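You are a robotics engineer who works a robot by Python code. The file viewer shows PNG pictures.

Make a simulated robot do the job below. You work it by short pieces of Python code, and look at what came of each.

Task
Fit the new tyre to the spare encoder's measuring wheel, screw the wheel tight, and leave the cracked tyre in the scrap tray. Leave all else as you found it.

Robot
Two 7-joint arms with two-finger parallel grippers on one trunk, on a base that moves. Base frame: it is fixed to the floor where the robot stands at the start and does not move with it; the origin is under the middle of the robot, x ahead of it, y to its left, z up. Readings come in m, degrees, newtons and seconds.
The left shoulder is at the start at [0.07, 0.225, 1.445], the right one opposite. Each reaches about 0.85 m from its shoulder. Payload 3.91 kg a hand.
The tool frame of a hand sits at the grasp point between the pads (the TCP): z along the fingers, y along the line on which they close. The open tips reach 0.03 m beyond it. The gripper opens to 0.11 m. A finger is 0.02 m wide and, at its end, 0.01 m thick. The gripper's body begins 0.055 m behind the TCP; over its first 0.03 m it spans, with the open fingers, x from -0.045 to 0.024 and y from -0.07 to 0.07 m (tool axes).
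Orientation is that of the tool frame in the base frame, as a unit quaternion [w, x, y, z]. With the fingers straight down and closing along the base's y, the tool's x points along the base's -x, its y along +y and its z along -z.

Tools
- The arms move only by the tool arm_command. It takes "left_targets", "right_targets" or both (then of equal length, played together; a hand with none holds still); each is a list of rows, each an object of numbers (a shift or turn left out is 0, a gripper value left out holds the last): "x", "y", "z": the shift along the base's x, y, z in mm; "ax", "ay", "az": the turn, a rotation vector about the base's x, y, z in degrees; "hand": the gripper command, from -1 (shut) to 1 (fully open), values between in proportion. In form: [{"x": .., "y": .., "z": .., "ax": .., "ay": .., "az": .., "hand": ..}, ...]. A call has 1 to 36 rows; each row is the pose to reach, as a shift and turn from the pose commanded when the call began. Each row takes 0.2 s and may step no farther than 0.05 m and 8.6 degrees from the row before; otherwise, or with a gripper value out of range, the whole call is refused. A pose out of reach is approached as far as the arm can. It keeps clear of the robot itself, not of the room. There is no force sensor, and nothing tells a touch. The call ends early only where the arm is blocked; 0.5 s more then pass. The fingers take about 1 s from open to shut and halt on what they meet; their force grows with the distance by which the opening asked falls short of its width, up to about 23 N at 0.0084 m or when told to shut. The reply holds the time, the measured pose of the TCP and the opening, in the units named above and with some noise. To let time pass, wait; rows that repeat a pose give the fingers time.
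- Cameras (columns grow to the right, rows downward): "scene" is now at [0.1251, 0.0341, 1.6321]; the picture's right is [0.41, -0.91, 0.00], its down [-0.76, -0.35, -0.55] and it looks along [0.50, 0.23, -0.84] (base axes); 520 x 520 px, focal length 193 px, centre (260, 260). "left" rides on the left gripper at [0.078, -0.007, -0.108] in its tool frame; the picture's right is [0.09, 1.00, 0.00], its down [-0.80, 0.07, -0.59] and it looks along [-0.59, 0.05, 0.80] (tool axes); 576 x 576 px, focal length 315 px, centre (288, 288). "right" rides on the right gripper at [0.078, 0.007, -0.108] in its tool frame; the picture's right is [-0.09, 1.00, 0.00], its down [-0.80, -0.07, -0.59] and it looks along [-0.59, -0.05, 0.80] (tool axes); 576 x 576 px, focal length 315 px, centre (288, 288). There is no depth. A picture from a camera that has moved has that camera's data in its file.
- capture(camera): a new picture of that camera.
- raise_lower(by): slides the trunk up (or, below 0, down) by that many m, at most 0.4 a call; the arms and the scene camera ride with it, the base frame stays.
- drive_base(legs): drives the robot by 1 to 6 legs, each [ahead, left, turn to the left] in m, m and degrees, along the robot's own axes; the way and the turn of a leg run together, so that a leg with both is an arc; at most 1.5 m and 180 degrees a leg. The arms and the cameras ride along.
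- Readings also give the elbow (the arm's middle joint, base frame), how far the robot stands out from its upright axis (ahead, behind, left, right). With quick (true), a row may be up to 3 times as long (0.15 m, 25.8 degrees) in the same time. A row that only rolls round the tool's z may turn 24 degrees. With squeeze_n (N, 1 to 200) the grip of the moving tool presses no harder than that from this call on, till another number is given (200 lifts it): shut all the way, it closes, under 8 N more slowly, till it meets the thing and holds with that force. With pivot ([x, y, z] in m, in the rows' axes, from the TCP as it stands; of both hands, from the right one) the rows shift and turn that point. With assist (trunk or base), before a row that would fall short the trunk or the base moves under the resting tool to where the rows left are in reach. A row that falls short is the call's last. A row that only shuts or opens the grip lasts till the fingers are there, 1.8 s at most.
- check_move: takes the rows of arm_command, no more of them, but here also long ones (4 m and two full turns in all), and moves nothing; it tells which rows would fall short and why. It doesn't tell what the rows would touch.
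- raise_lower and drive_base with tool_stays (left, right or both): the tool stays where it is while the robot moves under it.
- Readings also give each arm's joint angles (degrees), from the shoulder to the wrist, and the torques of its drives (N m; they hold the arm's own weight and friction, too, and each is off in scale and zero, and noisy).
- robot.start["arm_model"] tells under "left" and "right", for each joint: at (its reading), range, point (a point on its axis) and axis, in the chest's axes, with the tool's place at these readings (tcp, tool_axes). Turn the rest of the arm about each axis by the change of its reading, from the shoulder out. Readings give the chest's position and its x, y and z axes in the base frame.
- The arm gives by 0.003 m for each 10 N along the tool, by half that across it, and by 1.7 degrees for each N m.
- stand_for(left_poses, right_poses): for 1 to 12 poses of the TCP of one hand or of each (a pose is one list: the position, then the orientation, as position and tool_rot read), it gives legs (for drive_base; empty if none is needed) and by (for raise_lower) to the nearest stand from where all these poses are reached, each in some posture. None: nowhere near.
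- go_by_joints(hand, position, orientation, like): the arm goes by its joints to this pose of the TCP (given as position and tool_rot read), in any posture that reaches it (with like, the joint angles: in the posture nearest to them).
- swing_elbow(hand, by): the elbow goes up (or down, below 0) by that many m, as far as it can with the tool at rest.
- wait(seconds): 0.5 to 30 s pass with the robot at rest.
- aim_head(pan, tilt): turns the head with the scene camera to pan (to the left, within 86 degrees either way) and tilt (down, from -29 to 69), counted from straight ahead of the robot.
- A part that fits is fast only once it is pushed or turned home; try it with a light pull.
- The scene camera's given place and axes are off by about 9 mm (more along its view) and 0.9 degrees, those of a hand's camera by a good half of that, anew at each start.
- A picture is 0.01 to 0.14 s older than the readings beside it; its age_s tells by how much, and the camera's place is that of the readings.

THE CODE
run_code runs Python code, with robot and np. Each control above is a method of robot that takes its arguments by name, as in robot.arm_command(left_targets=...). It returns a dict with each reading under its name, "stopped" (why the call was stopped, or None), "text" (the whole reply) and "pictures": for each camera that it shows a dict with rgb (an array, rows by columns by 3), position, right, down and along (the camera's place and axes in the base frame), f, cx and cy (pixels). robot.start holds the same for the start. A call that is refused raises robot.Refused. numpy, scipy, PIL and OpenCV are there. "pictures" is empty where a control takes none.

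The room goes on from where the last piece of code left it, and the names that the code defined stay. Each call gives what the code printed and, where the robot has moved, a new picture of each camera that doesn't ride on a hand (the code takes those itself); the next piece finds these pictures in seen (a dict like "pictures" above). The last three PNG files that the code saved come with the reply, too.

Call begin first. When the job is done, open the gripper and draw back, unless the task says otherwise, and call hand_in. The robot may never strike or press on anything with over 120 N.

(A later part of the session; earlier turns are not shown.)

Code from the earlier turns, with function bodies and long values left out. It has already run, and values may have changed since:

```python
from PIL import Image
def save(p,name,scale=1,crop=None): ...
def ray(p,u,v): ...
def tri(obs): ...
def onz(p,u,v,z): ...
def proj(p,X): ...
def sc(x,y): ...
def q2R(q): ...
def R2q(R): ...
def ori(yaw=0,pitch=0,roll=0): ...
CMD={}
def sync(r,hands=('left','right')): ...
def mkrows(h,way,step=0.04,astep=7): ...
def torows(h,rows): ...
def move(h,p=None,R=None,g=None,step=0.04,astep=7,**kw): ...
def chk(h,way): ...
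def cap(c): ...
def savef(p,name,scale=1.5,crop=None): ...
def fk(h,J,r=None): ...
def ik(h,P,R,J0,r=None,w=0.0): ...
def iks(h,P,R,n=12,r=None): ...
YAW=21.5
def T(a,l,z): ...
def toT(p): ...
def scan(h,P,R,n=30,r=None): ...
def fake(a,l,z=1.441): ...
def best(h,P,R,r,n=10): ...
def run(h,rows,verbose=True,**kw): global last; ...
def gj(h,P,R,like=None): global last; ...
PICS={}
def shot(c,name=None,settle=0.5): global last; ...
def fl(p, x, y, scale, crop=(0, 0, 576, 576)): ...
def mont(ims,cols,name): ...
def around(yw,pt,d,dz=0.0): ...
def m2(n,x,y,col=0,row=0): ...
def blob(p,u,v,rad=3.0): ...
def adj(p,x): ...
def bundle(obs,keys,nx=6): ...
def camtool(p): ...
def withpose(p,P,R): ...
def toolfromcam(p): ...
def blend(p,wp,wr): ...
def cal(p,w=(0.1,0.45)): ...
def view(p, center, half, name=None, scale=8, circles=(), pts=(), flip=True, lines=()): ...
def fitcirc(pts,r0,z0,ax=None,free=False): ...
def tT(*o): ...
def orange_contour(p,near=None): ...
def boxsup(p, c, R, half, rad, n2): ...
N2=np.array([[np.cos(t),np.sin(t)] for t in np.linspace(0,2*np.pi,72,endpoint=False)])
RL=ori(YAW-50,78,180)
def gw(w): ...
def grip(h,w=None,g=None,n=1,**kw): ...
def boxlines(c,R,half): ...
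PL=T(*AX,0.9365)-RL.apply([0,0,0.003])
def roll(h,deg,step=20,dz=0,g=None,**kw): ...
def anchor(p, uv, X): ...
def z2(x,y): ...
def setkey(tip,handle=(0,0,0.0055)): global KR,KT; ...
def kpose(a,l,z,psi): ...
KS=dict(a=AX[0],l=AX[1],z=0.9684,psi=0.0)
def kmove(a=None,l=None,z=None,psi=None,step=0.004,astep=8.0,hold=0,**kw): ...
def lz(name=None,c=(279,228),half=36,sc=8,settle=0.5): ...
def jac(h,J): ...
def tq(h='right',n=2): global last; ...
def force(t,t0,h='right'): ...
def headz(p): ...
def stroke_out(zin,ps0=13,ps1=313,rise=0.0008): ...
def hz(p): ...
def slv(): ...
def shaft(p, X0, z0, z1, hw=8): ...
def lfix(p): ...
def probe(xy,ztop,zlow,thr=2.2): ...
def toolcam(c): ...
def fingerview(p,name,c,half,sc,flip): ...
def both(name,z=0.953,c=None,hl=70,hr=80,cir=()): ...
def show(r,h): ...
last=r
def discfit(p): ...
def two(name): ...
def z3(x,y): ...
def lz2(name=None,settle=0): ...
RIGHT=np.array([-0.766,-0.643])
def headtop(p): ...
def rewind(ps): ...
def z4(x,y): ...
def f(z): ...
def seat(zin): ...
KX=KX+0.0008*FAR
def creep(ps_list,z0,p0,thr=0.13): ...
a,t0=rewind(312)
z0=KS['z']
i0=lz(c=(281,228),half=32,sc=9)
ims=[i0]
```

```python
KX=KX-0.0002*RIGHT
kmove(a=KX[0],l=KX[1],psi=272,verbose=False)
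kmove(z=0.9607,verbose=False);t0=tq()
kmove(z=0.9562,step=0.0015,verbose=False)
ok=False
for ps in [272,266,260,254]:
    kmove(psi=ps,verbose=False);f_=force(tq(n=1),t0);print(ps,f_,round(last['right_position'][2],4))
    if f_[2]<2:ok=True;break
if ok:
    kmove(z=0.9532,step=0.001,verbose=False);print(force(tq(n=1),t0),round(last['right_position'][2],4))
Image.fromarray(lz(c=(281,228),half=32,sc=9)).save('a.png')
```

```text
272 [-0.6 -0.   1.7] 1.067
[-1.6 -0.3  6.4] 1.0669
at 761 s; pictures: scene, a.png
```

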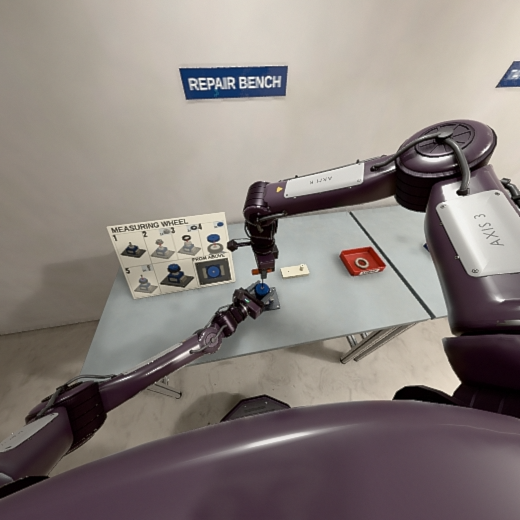

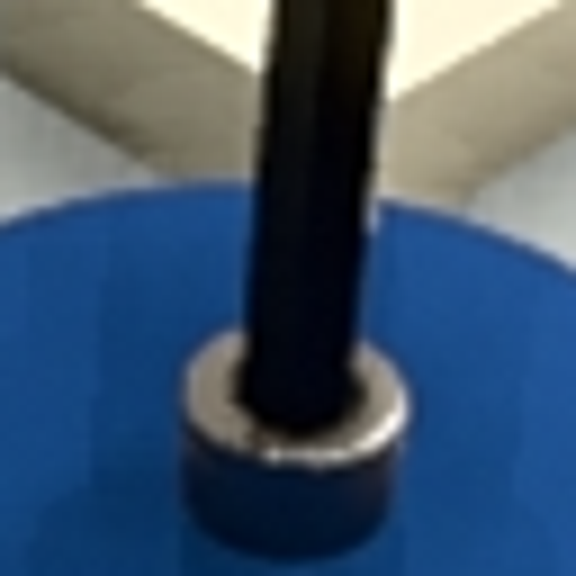

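```python
kmove(z=0.9538,verbose=False);z0=0.9538
ims=[lz2()]
hit=creep(list(range(266,150,-6)),z0,272,thr=0.11)
ims.append(lz2());print('head',hz(shot('left',None,0)))
mont(ims,2,'m.png')
```

```text
266 [-1.4  0.1  5.4] J7 -0.03 lag -0.1 w 0.015 0.0581 1.0669
260 [-1.9 -0.5  4.6] J7 0.04 lag 0.0 w 0.015 0.0581 1.0669
254 [-1.7 -0.4  6.4] J7 0.09 lag 0.0 w 0.015 0.0581 1.0672
248 [-0.5 -0.6  4.8] J7 0.04 lag 0.0 w 0.015 0.0581 1.0672
242 [-1.5 -0.3  4.2] J7 0.08 lag 0.0 w 0.015 0.0581 1.0672
236 [-0.8 -0.1  4.6] J7 0.13 lag 0.2 w 0.015 0.0581 1.0667
head 0.9589622527160151
at 768 s; pictures: scene, m.png
```

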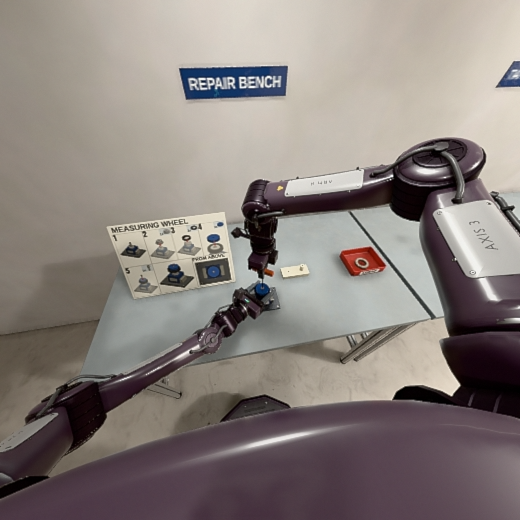

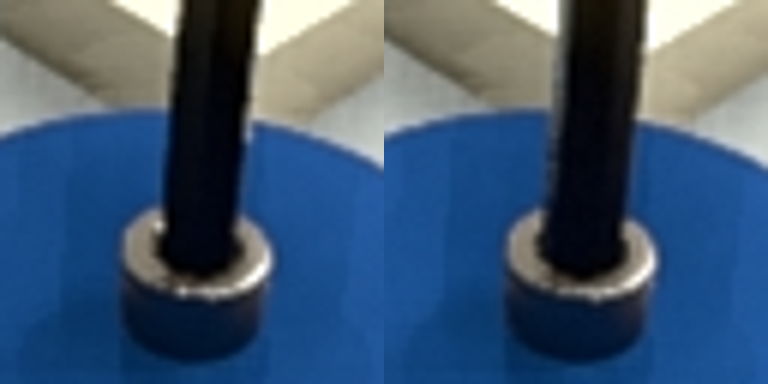

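```python
def hstate():
    p=shot('right',None,0);return (orange_contour(p,np.array([290,240]))@N2[::18].T).max(0)
print(hstate())
def creep2(ps_list,thr):
    for ps in ps_list:
        kmove(psi=ps,verbose=False);t=tq(n=3)
        e=np.degrees((q2R(last['right_tool_rot'])*CMD['right'][1].inv()).as_rotvec())[2]
        print(ps,force(t,t0),'J7',round(t[6],3),'lag',round(e,1),'w',last['right_gripper_width'],last['left_gripper_width'],hstate(),last['left_joint torques'][4:])
        if t[6]>thr or last['right_gripper_width']>0.017:return True
creep2([232,228,224,220,216,212,208,204],0.25)
Image.fromarray(lz(c=(279,262),half=72,sc=4)).save('a.png')
```

```text
[ 315.375  348.375 -263.625 -185.375]
232 [-0.7 -0.4  4.3] J7 0.057 lag -0.0 w 0.015 0.0581 [ 315.375  348.125 -263.375 -185.375] [1.72, 0.89, 0.04]
228 [-0.3 -0.5  3.5] J7 0.08 lag 0.1 w 0.015 0.0581 [ 315.625  348.125 -263.375 -185.125] [1.47, 0.65, 0.12]
224 [-0.3 -0.6  4.3] J7 0.103 lag 0.4 w 0.015 0.0581 [ 316.375  347.875 -263.375 -185.375] [1.7, 0.91, 0.07]
220 [-0.2 -1.   4.2] J7 0.077 lag 0.2 w 0.015 0.0581 [ 316.625  348.125 -263.625 -185.625] [1.74, 0.95, 0.01]
216 [-0.2 -0.2  3.6] J7 0.113 lag 0.6 w 0.015 0.0581 [ 316.375  347.875 -264.125 -185.375] [1.69, 0.92, 0.04]
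212 [-0.5 -0.6  3.8] J7 0.133 lag 0.1 w 0.015 0.0581 [ 315.625  347.875 -264.125 -185.375] [1.95, 1.0, -0.01]
208 [-0.1  0.2  3.4] J7 0.083 lag 0.1 w 0.015 0.0581 [ 316.625  347.875 -264.125 -185.125] [1.77, 0.86, 0.06]
204 [-0.2 -0.3  3.5] J7 0.087 lag 0.3 w 0.015 0.0581 [ 316.625  347.625 -263.875 -185.625] [1.57, 0.77, 0.08]
at 784 s; pictures: scene, a.png
```

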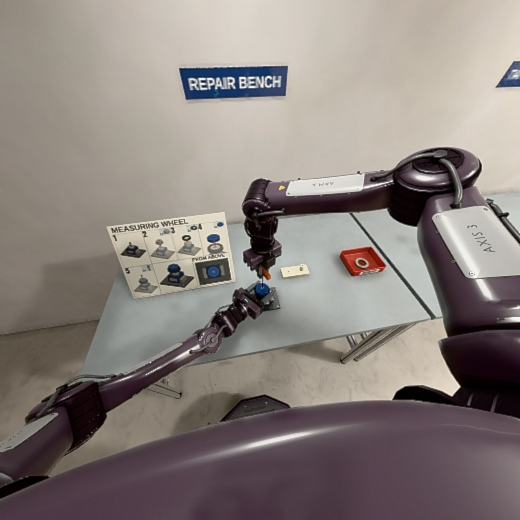

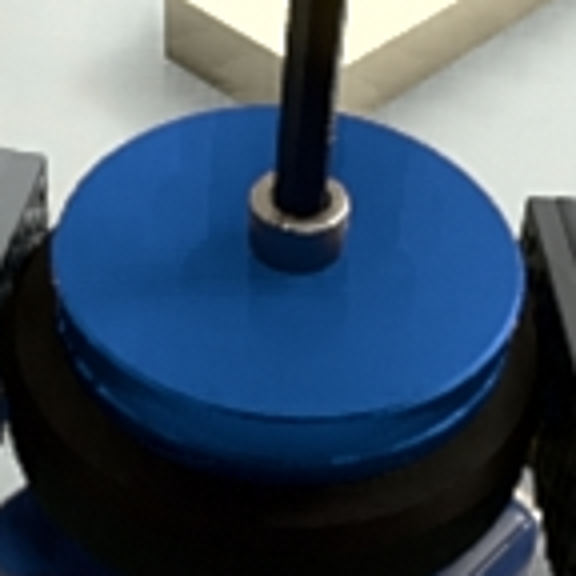

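```python
w0=shot('left','w0',0)
creep2(list(range(199,150,-5)),0.25)
w1=shot('left','w1',0)
def enh(p):
    im=view(cal(p),(279,268),80,None,5,flip=False).astype(float);return (255*(im/255)**0.5).astype(np.uint8)
mont([enh(w0),enh(w1)],2,'m.png');print(hz(w1))
```

```text
199 [ 0.2 -0.7  3.6] J7 0.147 lag 0.2 w 0.015 0.0581 [ 316.625  347.625 -264.125 -185.625] [1.71, 0.91, 0.07]
194 [-0.4 -0.6  4.1] J7 0.127 lag 0.5 w 0.015 0.0581 [ 316.625  347.375 -263.875 -185.625] [1.84, 0.71, 0.04]
189 [1.1 0.4 3.8] J7 0.163 lag 0.2 w 0.015 0.0581 [ 316.875  347.625 -263.625 -185.625] [2.07, 1.06, 0.0]
184 [ 0.9 -0.2  3.6] J7 0.137 lag 0.2 w 0.015 0.0581 [ 316.875  347.625 -263.875 -185.625] [1.52, 0.78, 0.11]
179 [ 0.6 -0.5  3.7] J7 0.15 lag 0.5 w 0.015 0.0581 [ 312.875  283.625 -263.375 -185.625] [1.46, 0.67, 0.15]
174 [-0.   0.7  4.1] J7 0.13 lag 0.1 w 0.015 0.0581 [ 312.875  282.875 -263.125 -185.625] [1.99, 0.89, 0.01]
169 [-0.2 -0.9  4.4] J7 0.167 lag 0.4 w 0.015 0.0581 [ 312.875  283.125 -262.875 -185.625] [1.74, 0.94, 0.06]
164 [-0.4 -0.1  4.1] J7 0.17 lag 0.2 w 0.015 0.0581 [ 313.125  282.125 -262.625 -185.625] [1.76, 0.91, 0.05]
159 [-0.5 -0.5  3.9] J7 0.163 lag 0.4 w 0.015 0.0581 [ 313.125  281.875 -262.625 -185.625] [1.77, 0.99, 0.05]
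154 [ 0.8 -0.1  4. ] J7 0.183 lag 0.4 w 0.015 0.0581 [ 313.125  283.375 -262.875 -185.625] [1.74, 0.89, 0.09]
0.9587170456269416
at 805 s; pictures: scene, m.png
```

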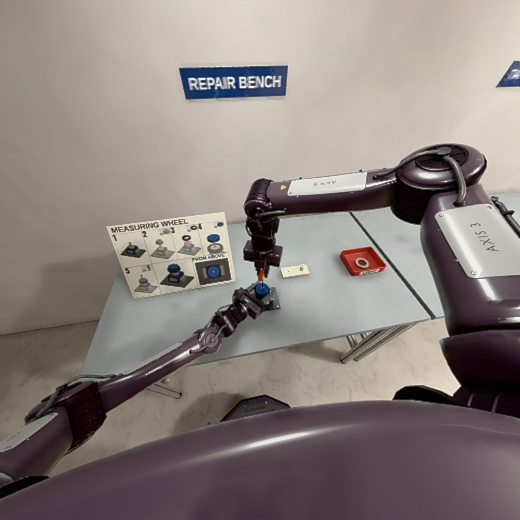

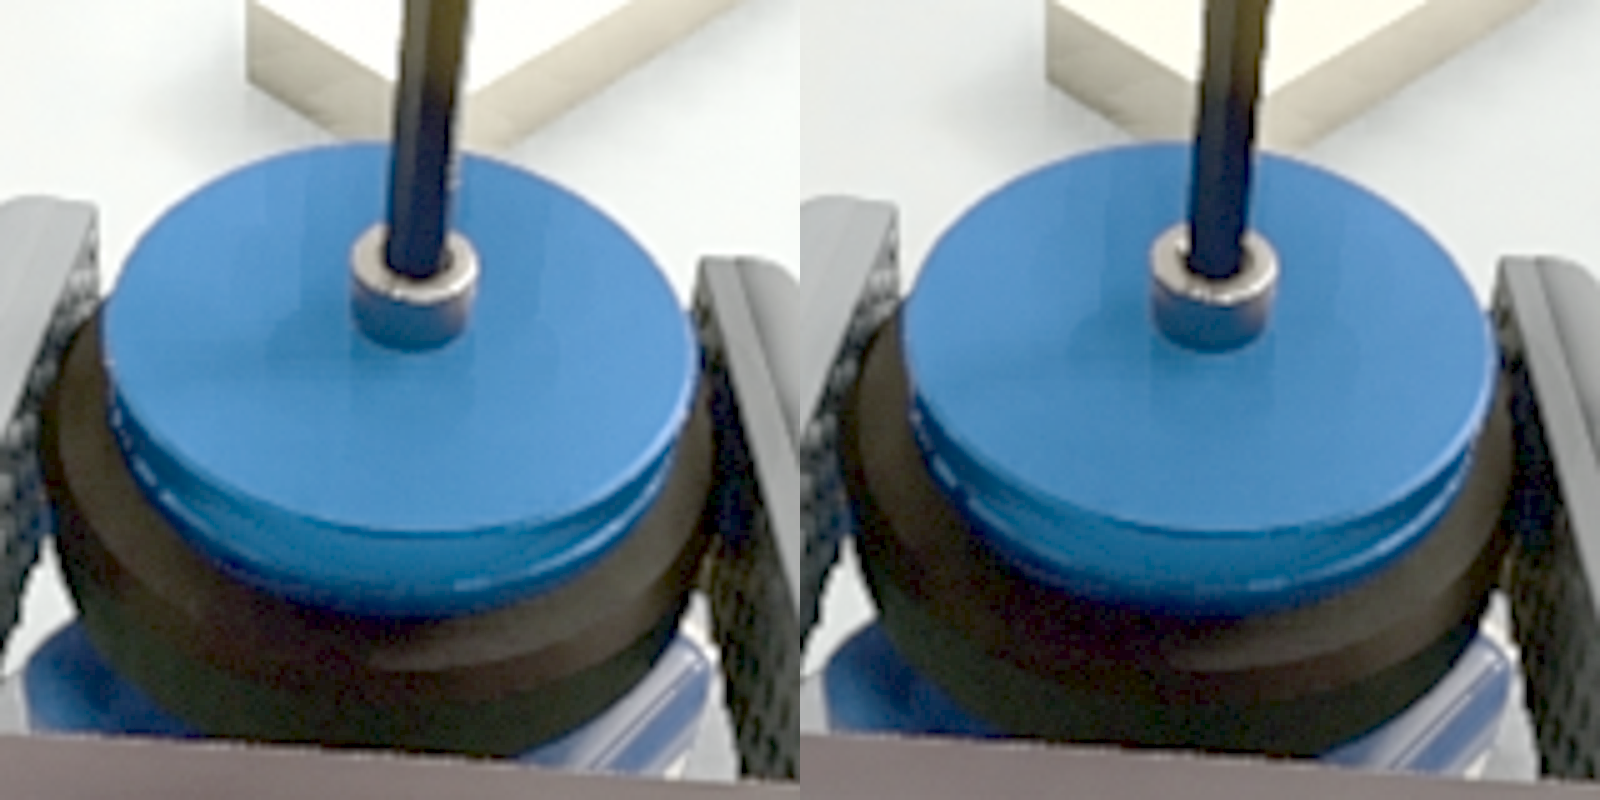

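```python
TQ=[]
for ps in range(149,75,-5):
    kmove(psi=ps,verbose=False);t=tq(n=4)
    e=np.degrees((q2R(last['right_tool_rot'])*CMD['right'][1].inv()).as_rotvec())[2]
    TQ.append(t[6]);print(ps,force(t,t0),'J7',round(t[6],3),'lag',round(e,1),'w',last['right_gripper_width'],last['left_gripper_width'],hstate())
    if t[6]>0.27 or last['right_gripper_width']>0.0165 or t[6]<0.1:break
w2=shot('left','w2',0)
mont([enh(w1),enh(w2)],2,'m.png');print(hz(w2))
```

```text
149 [ 0.8 -0.9  4.1] J7 0.188 lag 0.4 w 0.015 0.0581 [ 313.375  284.875 -262.375 -185.625]
144 [-0.3 -0.3  3.8] J7 0.178 lag 0.5 w 0.015 0.0581 [ 313.125  285.875 -262.625 -185.375]
139 [ 1.5 -0.7  3.5] J7 0.215 lag 0.5 w 0.015 0.0581 [ 317.625  347.125 -262.625 -185.375]
134 [ 0.3 -0.7  4.2] J7 0.173 lag 0.6 w 0.015 0.0581 [ 317.875  347.125 -262.875 -185.375]
129 [ 1.  -0.3  3.9] J7 0.265 lag 0.3 w 0.015 0.0581 [ 317.375  347.125 -262.125 -185.375]
124 [-0.5 -0.2  4. ] J7 0.268 lag 0.4 w 0.015 0.0581 [ 317.625  347.125 -262.625 -185.625]
119 [ 0.9 -1.   3.7] J7 0.235 lag 0.6 w 0.015 0.0581 [ 317.875  347.125 -262.625 -185.375]
114 [ 0.3 -0.5  4.3] J7 0.255 lag 0.4 w 0.015 0.0581 [ 317.625  346.625 -262.875 -185.375]
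109 [-0.2 -0.7  3.7] J7 0.262 lag 0.6 w 0.015 0.0581 [ 317.375  346.375 -262.625 -185.375]
104 [-0.4 -0.3  4. ] J7 0.288 lag 0.5 w 0.015 0.0581 [ 316.875  346.375 -262.625 -185.125]
0.9587170456269416
at 830 s; pictures: scene, m.png
```

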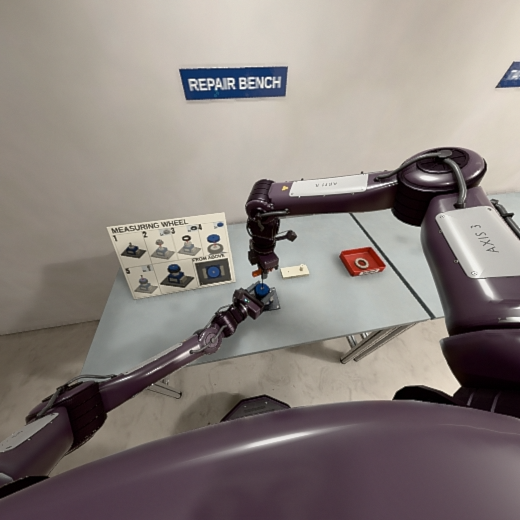

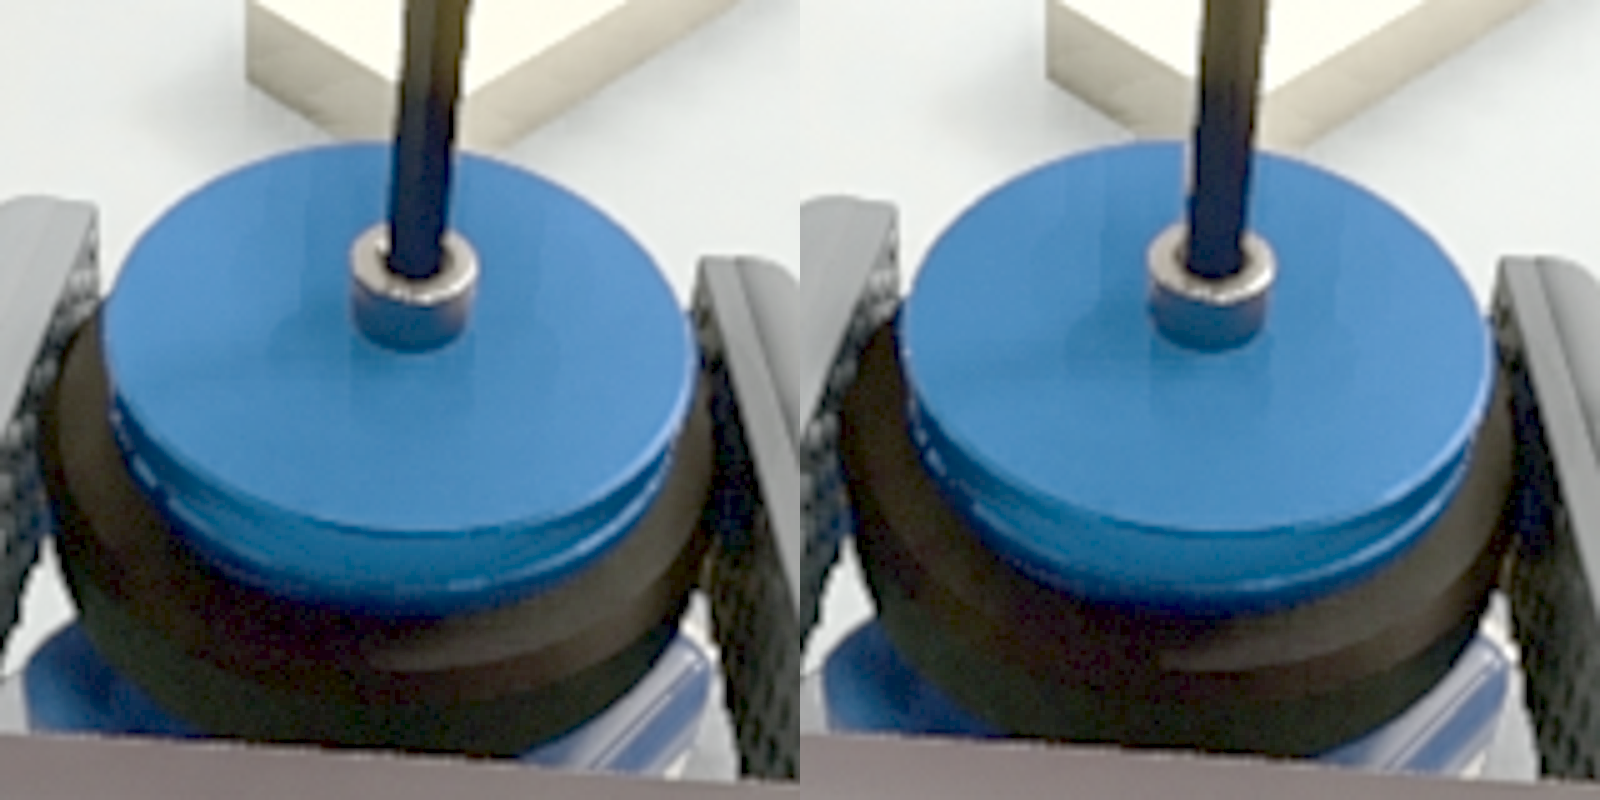

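```python
kmove(psi=107,verbose=False);print(tq(n=3)[6])
kmove(z=0.9655,step=0.002,verbose=False)
ims=[]
for ps in [90,180,270,0,90]:
    kmove(psi=ps,astep=8.4,verbose=False);p=shot('left',f'x{ps}_{len(ims)}');ims.append(view(cal(p),(281,228),32,None,9,flip=False))
    print(ps,np.round(toT(np.array(last['right_position'])-CMD['right'][0])*1000,1))
mont(ims,3,'m.png')
```

```text
0.11333333333333333
!!  0.008430730360626344 0.5294416614921574
right t 833.7 T [ 0.6106 -0.0812  1.0687] err [ 0.3 -1.3 -8.3] rot [0.4 0.1 0.3] w 0.0158 J [100.2, 22.4, -113.6, 87.6, -70.1, 10.9, 47.7] stopped None
Traceback (most recent call last):
  File "code100", line 3, in <module>
    kmove(z=0.9655,step=0.002,verbose=False)
    ~~~~~^^^^^^^^^^^^^^^^^^^^^^^^^^^^^^^^^^^
  File "code42", line 17, in kmove
    r=run('right',[(*kpose(**s),None) for s in st[i:i+20]],verbose=vb and (i+20>=len(st)),**kw);KS.update(st[i:i+20][-1])
  File "code12", line 12, in run
    sync(r,[h]);raise RuntimeError('short')
                ^^^^^^^^^^^^^^^^^^^^^^^^^^^
RuntimeError: short
at 834 s; pictures: scene
```

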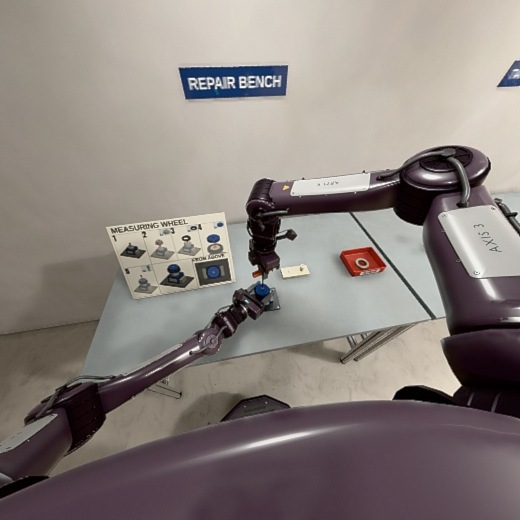

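```python
t=tq(n=1);print(force(t,t0),t[6],toT(last['right_position']),last['right_gripper_width'],hstate())
fz=force(t,t0)[2]
if fz<-8 or last['right_position'][2]>1.073:
    CMD['right']=list(kpose(KX[0],KX[1],0.9655,107));KS.update(z=0.9655,psi=107)
    if fz<-8:
        kmove(z=0.9555,step=0.005);t=tq(n=2);print(force(t,t0),t[6],hstate())
Image.fromarray(lz(c=(281,228),half=32,sc=9)).save('a.png')
```

```text
[  0.6  -0.8 -22.5] 0.09 [ 0.61   -0.0795  1.0703] 0.0156 [ 316.625  344.125 -263.375 -183.625]
right t 834.9 T [ 0.61   -0.0793  1.0703] err [-0.3  0.7  3.3] rot [ 0.4 -0.2  0.3] w 0.0155 J [100.0, 22.1, -113.6, 86.9, -70.1, 10.9, 47.4] stopped None
[ 0.1 -1.3  1.8] 0.10500000000000001 [ 316.625  343.875 -262.875 -183.625]
at 836 s; pictures: scene, a.png
```

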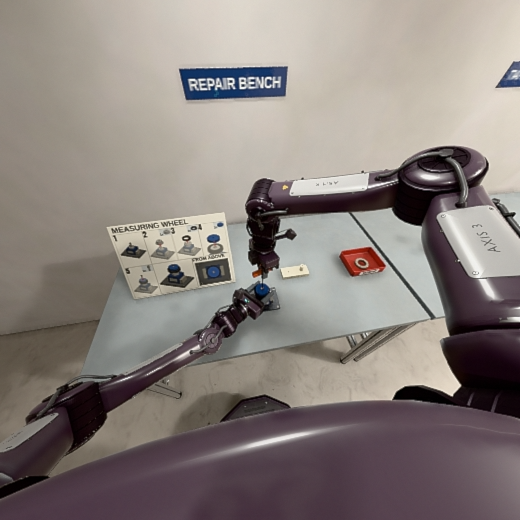

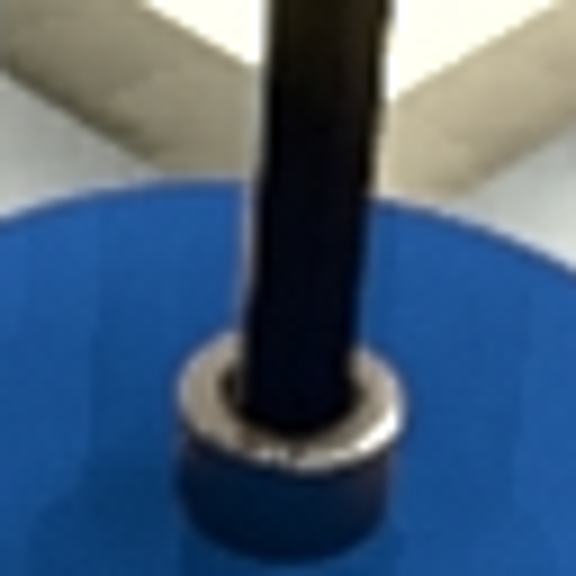

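```python
for ps in [109,111,113,115]:
    kmove(psi=ps,verbose=False);t=tq(n=4);print(ps,round(t[6],3),force(t,t0))
    if t[6]<0.035:break
kmove(psi=ps+1.5,verbose=False);t=tq(n=4);print(KS['psi'],round(t[6],3))
for z in [0.959,0.962,0.966,0.969]:
    kmove(z=z,step=0.002,verbose=False);f_=force(tq(n=1),t0);print(z,f_,toT(last['right_position']))
    if f_[2]<-6:break
Image.fromarray(lz(c=(281,228),half=32,sc=9)).save('a.png')
```

```text
109 0.025 [-0.1 -1.4  3.9]
110.5 0.03
0.959 [ 2.  -0.4 -4.1] [ 0.6097 -0.0792  1.0704]
0.962 [ 1.8 -1.7 -5.5] [ 0.6095 -0.0788  1.0721]
0.966 [ 0.3 -0.5  0.2] [ 0.6098 -0.0788  1.0783]
0.969 [ 0.5 -0.6 -0.6] [ 0.6098 -0.0791  1.0808]
at 847 s; pictures: scene, a.png
```

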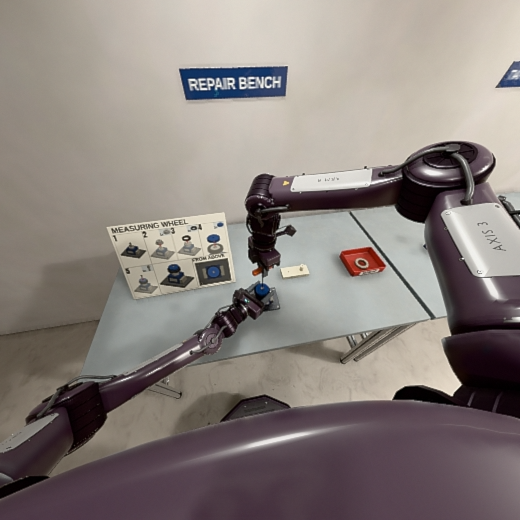

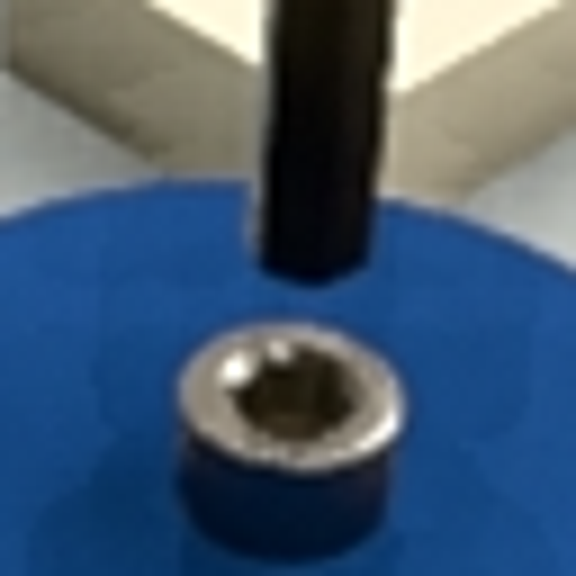

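```python
ims=[]
for ps in [180,270,0,90]:
    kmove(psi=ps,astep=8.4,verbose=False);p=shot('left',f'x{ps}');ims.append(view(cal(p),(281,228),32,None,9,flip=False))
    print(ps,np.round(toT(np.array(last['right_position'])-CMD['right'][0])*1000,1))
mont(ims,2,'m.png')
```

```text
180 [0.4 1.2 0.9]
270 [-0.4  0.7  0.1]
0 [-1.6  0.   0.7]
90 [-1.7 -0.2  0.7]
at 864 s; pictures: scene, m.png
```

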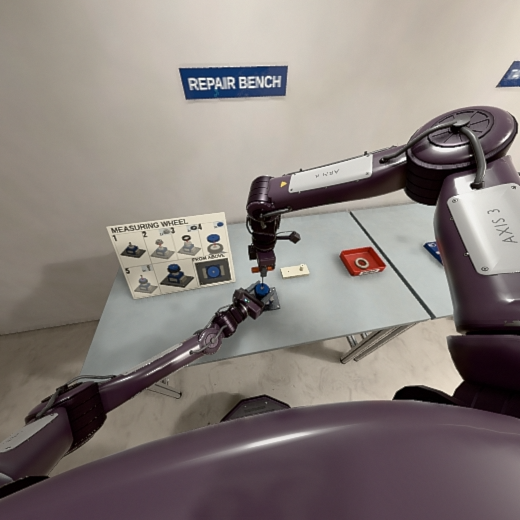

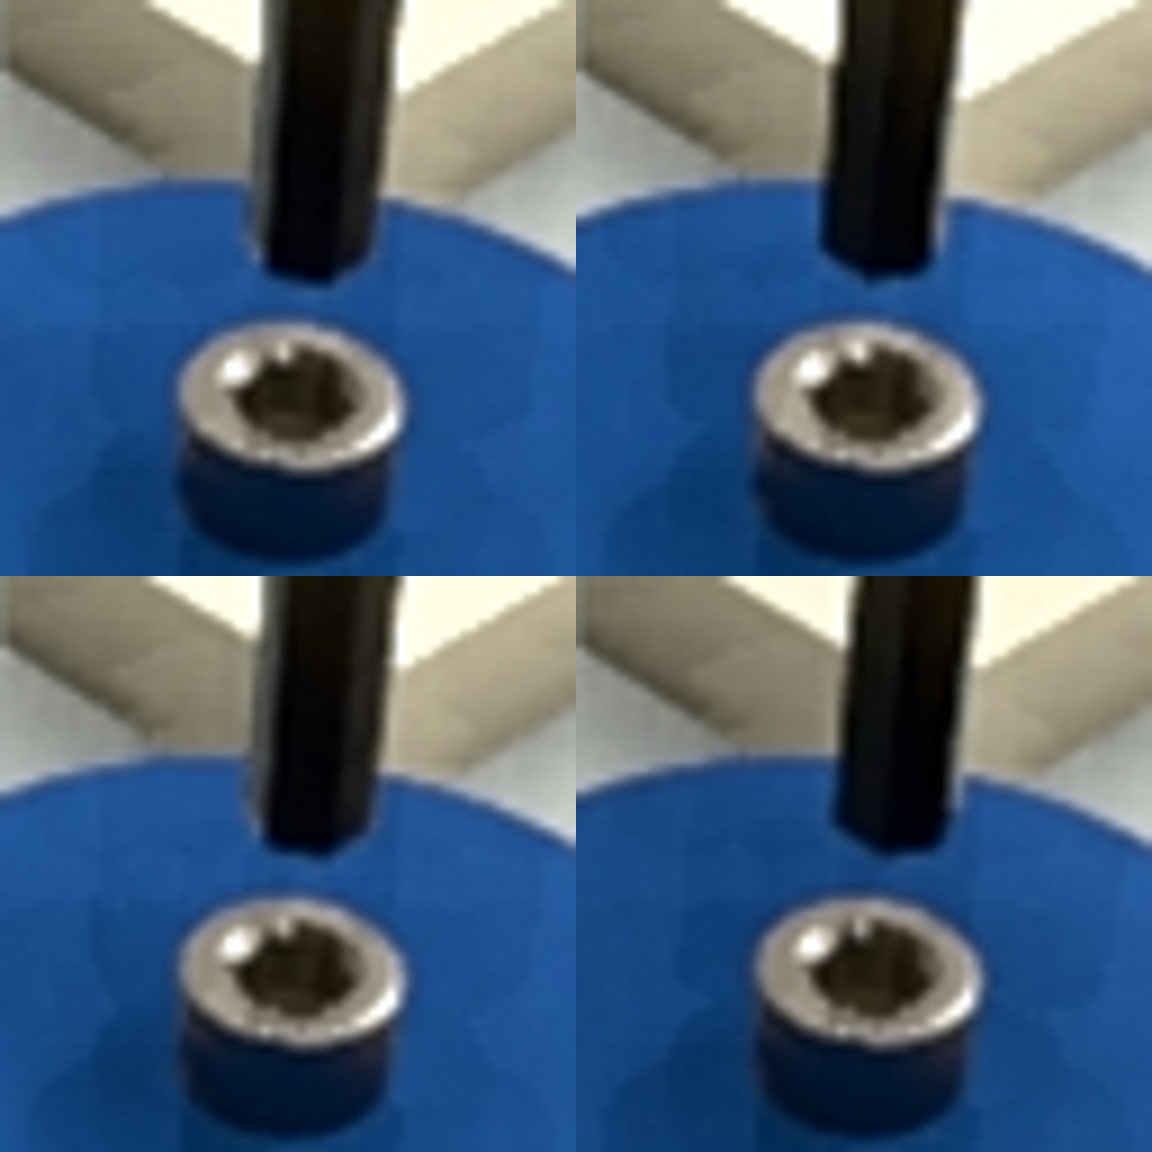

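```python
setkey(KT+[0,0,0.0027]);KS['z']-=0.0027
kmove(z=0.985,step=0.01,verbose=False)
kmove(a=0.7182,l=-0.2803,step=0.03,verbose=False)
kmove(z=0.945,step=0.02)
pr=shot('right','s1')
for n in ['s0','s1']:
    pc=cal(n,(0,0));u=blob(pc,*(proj(pc,T(0.718,-0.2795,0.9088))-.5),4);print(n,toT(onz(pc,*u,0.9088)))
kmove(z=0.9125,step=0.008);i1=slv()
Image.fromarray(i1).save('a.png')
```

```text
right t 868.4 T [ 0.7188 -0.2796  1.0593] err [0.6 0.8 0.1] rot [ 0.2 -0.1 -0.2] w 0.0155 J [99.7, 26.6, -127.5, 54.6, -66.5, 26.6, 30.7] stopped None
s0 [ 0.7185 -0.2794  0.9088]
s1 [ 0.7177 -0.2809  0.9088]
right t 870.3 T [ 0.7182 -0.2794  1.027 ] err [-0.1  1.   0.3] rot [ 0.1 -0.1 -0.1] w 0.0155 J [95.7, 25.8, -127.4, 52.4, -63.7, 25.5, 30.8] stopped None
at 871 s; pictures: scene, a.png
```

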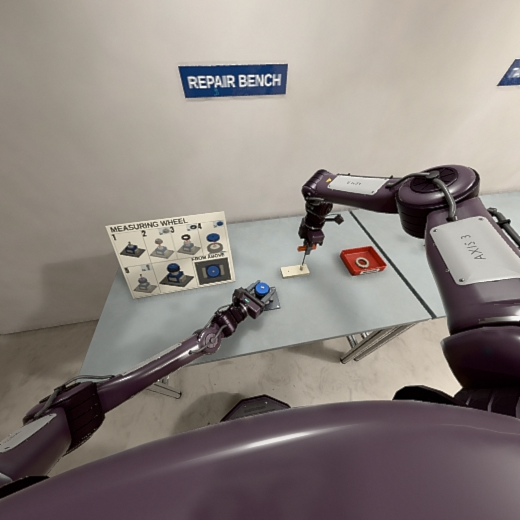

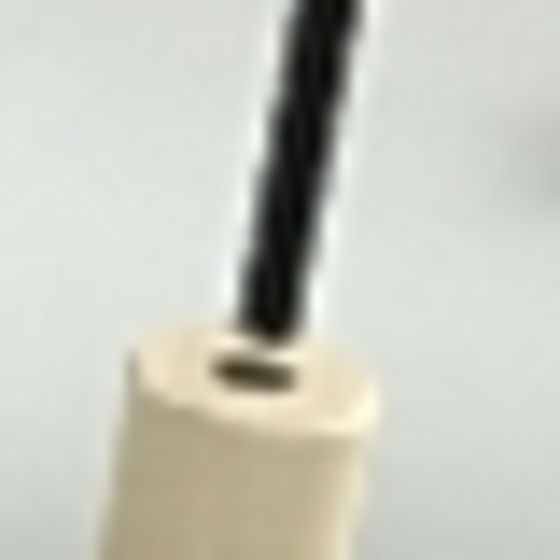

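```python
A1=np.array([0.88,0.47]);A2=np.array([0.47,-0.88])
S1=np.array([0.7182,-0.2803])+0.0004*A1
found=False
for u_,d in [(0,0.7),(0,0),(0,1.4),(0,-0.7),(-0.5,0.7),(0.5,0.7),(-0.5,0),(0.5,0)]:
    xy=S1+0.001*(u_*A1+d*A2)
    if probe(xy,0.912,0.9068): found=True;break
if found:
    t0=tq(n=2)
    for z in [0.905,0.902,0.896,0.888,0.883,0.881,0.880]:
        kmove(z=z,step=0.003,verbose=False);f_=force(tq(n=1),t0);print(z,f_,toT(last['right_position']))
        if f_[2]>3.5:break
Image.fromarray(slv()).save('a.png')
```

```text
[ 0.7189 -0.2807] [ 0.2 -0.7 -0.7] [0.2 1.2 0.4]
0.905 [-0.3 -0.1  0.3] [ 0.719  -0.2784  1.0186]
0.902 [-0.6  0.1  0.4] [ 0.7191 -0.2807  1.0169]
0.896 [ 0.2 -0.7  0.6] [ 0.7197 -0.2792  1.0116]
0.888 [-0.2  1.2  0.1] [ 0.7189 -0.2801  1.0031]
0.883 [-0.5 -0.  -0. ] [ 0.7182 -0.2797  0.9983]
0.881 [ 0.1  1.4 -0.3] [ 0.7193 -0.2802  0.9946]
0.88 [-0.1  1.   0.3] [ 0.7195 -0.28    0.9942]
at 884 s; pictures: scene, a.png
```

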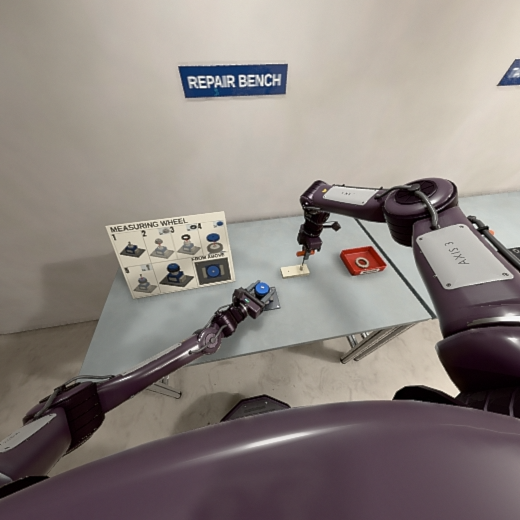

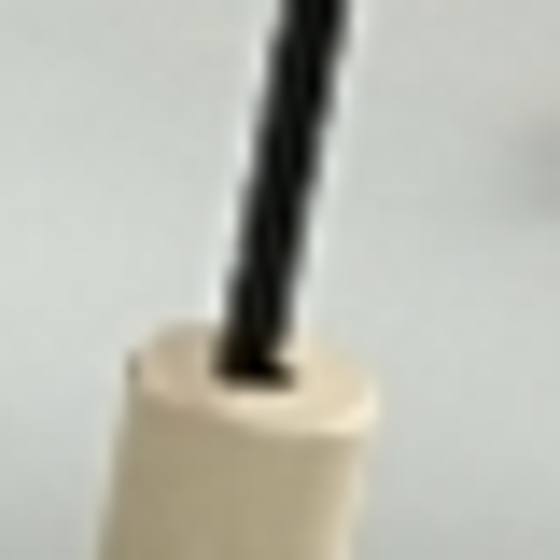

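```python
kmove(z=0.879,verbose=False)
grip('right',0.024,n=2);grip('right',0.05)
move('right',CMD['right'][0]+[0,0,0.07],step=0.02)
tl0=tq('left');a=shot('left','pull0',0)
move('left',PL+[0,0,0.002],RL,step=0.001);print('pull',force(tq('left'),tl0,'left'));b=shot('left','pull1',0)
move('left',PL,RL,step=0.001,verbose=False)
grip('left',0.085,n=2)
move('left',PL-RL.apply([0,0,0.10])+[0,0,0.01],RL,step=0.02,g=1)
move('left',T(0.48,0.14,1.08),ori(YAW-50,70,180),step=0.03)
move('right',T(0.60,-0.22,1.09),ori(YAW+60,15),g=1,verbose=False)
P,R=PICS['d2']['cmd'];move('right',P,R)
p=shot('right','fin')
def raw(p,c,h,s):
    q=dict(p);return (255*(view(q,c,h,None,s,flip=p['cam']=='right')/255.)**0.7).astype(np.uint8)
mont([raw(a,(279,268),75,4),raw(b,(279,268),75,4),raw(PICS['d2'],(279,160),75,4),raw(p,(279,160),75,4)],2,'m.png')
```

```text
right t 885.1 T [ 0.7192 -0.2792  0.9927] err [ 0.3  1.6 -0.5] rot [ 0.1 -0.  -0.2] w 0.0243 J [91.1, 23.5, -127.7, 47.6, -61.0, 25.7, 30.3] stopped None
right t 886.1 T [ 0.72   -0.2789  0.9926] err [ 1.1  1.9 -0.6] rot [ 0.1 -0.  -0.2] w 0.0503 J [91.0, 23.5, -127.8, 47.4, -61.0, 25.9, 30.1] stopped None
right t 887.3 T [ 0.718  -0.2806  1.064 ] err [-0.9  0.2  0.8] rot [ 0.1 -0.  -0.2] w 0.0503 J [99.5, 26.8, -125.9, 53.8, -68.2, 26.0, 29.3] stopped None
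left t 888.8 T [ 0.6087 -0.0763  0.9373] err [ 0.7 -0.  -1.8] rot [ 0.  -0.  -0.1] w 0.0581 J [26.9, 22.2, -76.4, 77.6, 14.7, 3.3, -142.4] stopped None
pull [ 0.8  0.9 -7.4]
left t 891.3 T [ 0.6081 -0.0767  0.9378] err [ 0.1 -0.5  0.7] rot [ 0.  -0.1  0.1] w 0.0851 J [26.9, 22.1, -76.4, 77.5, 14.7, 3.2, -142.3] stopped None
left t 893.0 T [0.5441 0.     0.9673] err [-1.   1.3 -0.6] rot [0.1 0.1 0.1] w 0.1099 J [20.9, 40.8, -76.9, 99.1, 18.2, 1.2, -143.4] stopped None
left t 895.5 T [0.4813 0.1393 1.0807] err [ 1.3 -0.7  0.7] rot [-0.2  0.1 -0.1] w 0.1099 J [19.4, 82.3, -71.9, 132.8, 14.2, -1.2, -131.2] stopped None
right t 899.7 T [ 0.5723 -0.1144  1.0186] err [-0.1  0.3  0.6] rot [-0.2  0.2 -0.2] w 0.1101 J [75.1, 63.6, -110.1, 114.5, -15.3, -11.8, 74.1] stopped None
at 900 s; pictures: scene, m.png
```

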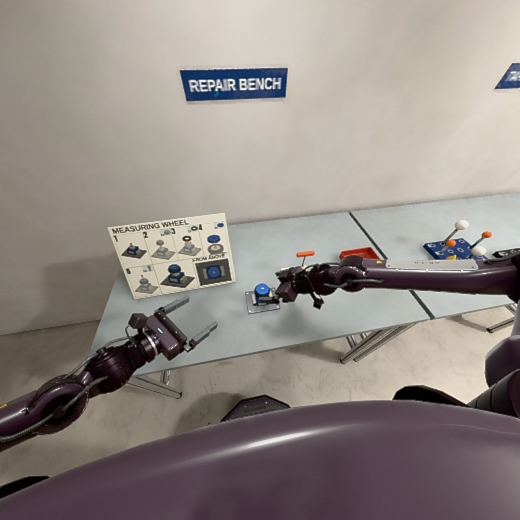

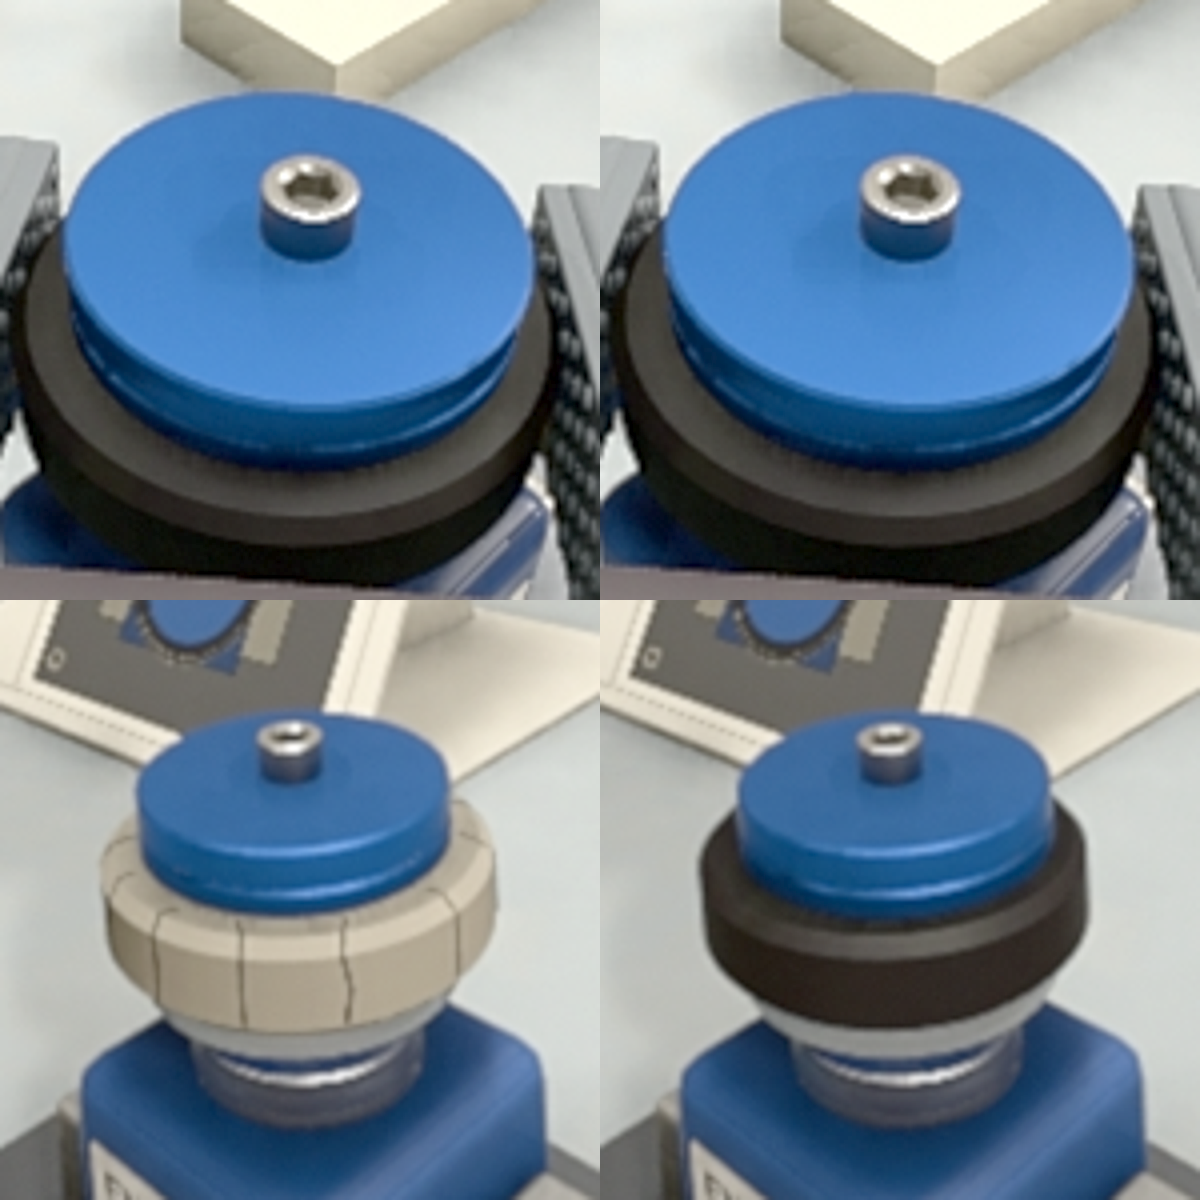

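```python
move('right',T(0.55,-0.16,1.09),ori(YAW+40,30),verbose=False)
P,R=PICS['r0']['cmd'];move('right',P,R)
p=shot('right','end');pl=shot('left','endl',0)
mont([PICS['r0']['rgb'][::-1,::-1],p['rgb'][::-1,::-1],pl['rgb']],3,'m.png')
```

```text
right t 903.0 T [ 0.4995 -0.2189  1.1907] err [-0.5  1.1  0.7] rot [ 0.1  0.2 -0.2] w 0.1101 J [118.7, 62.6, -107.2, 129.4, -84.1, 6.2, 155.8] stopped None
at 904 s; pictures: scene, m.png
```

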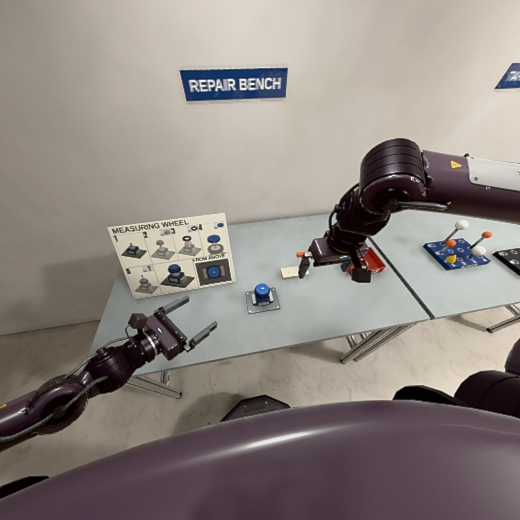

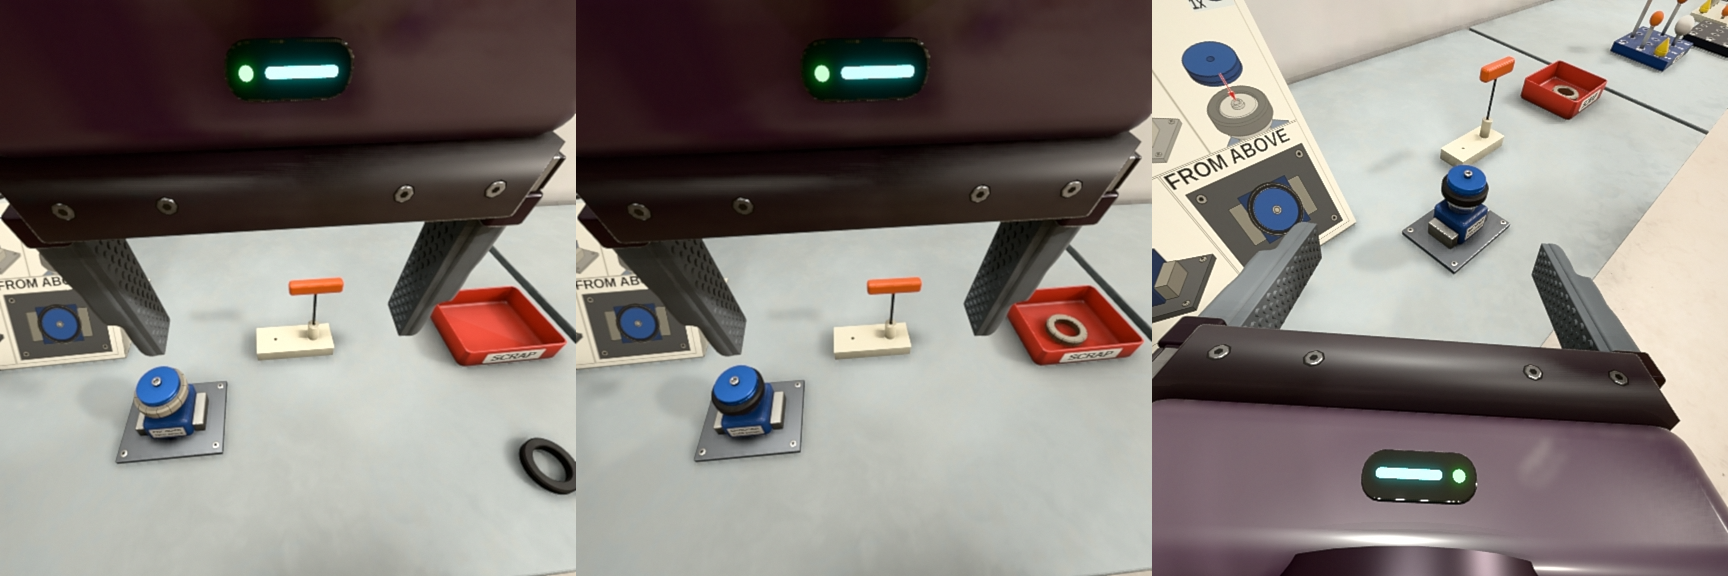

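Request:
hand_in()

```text
Handed in.
```

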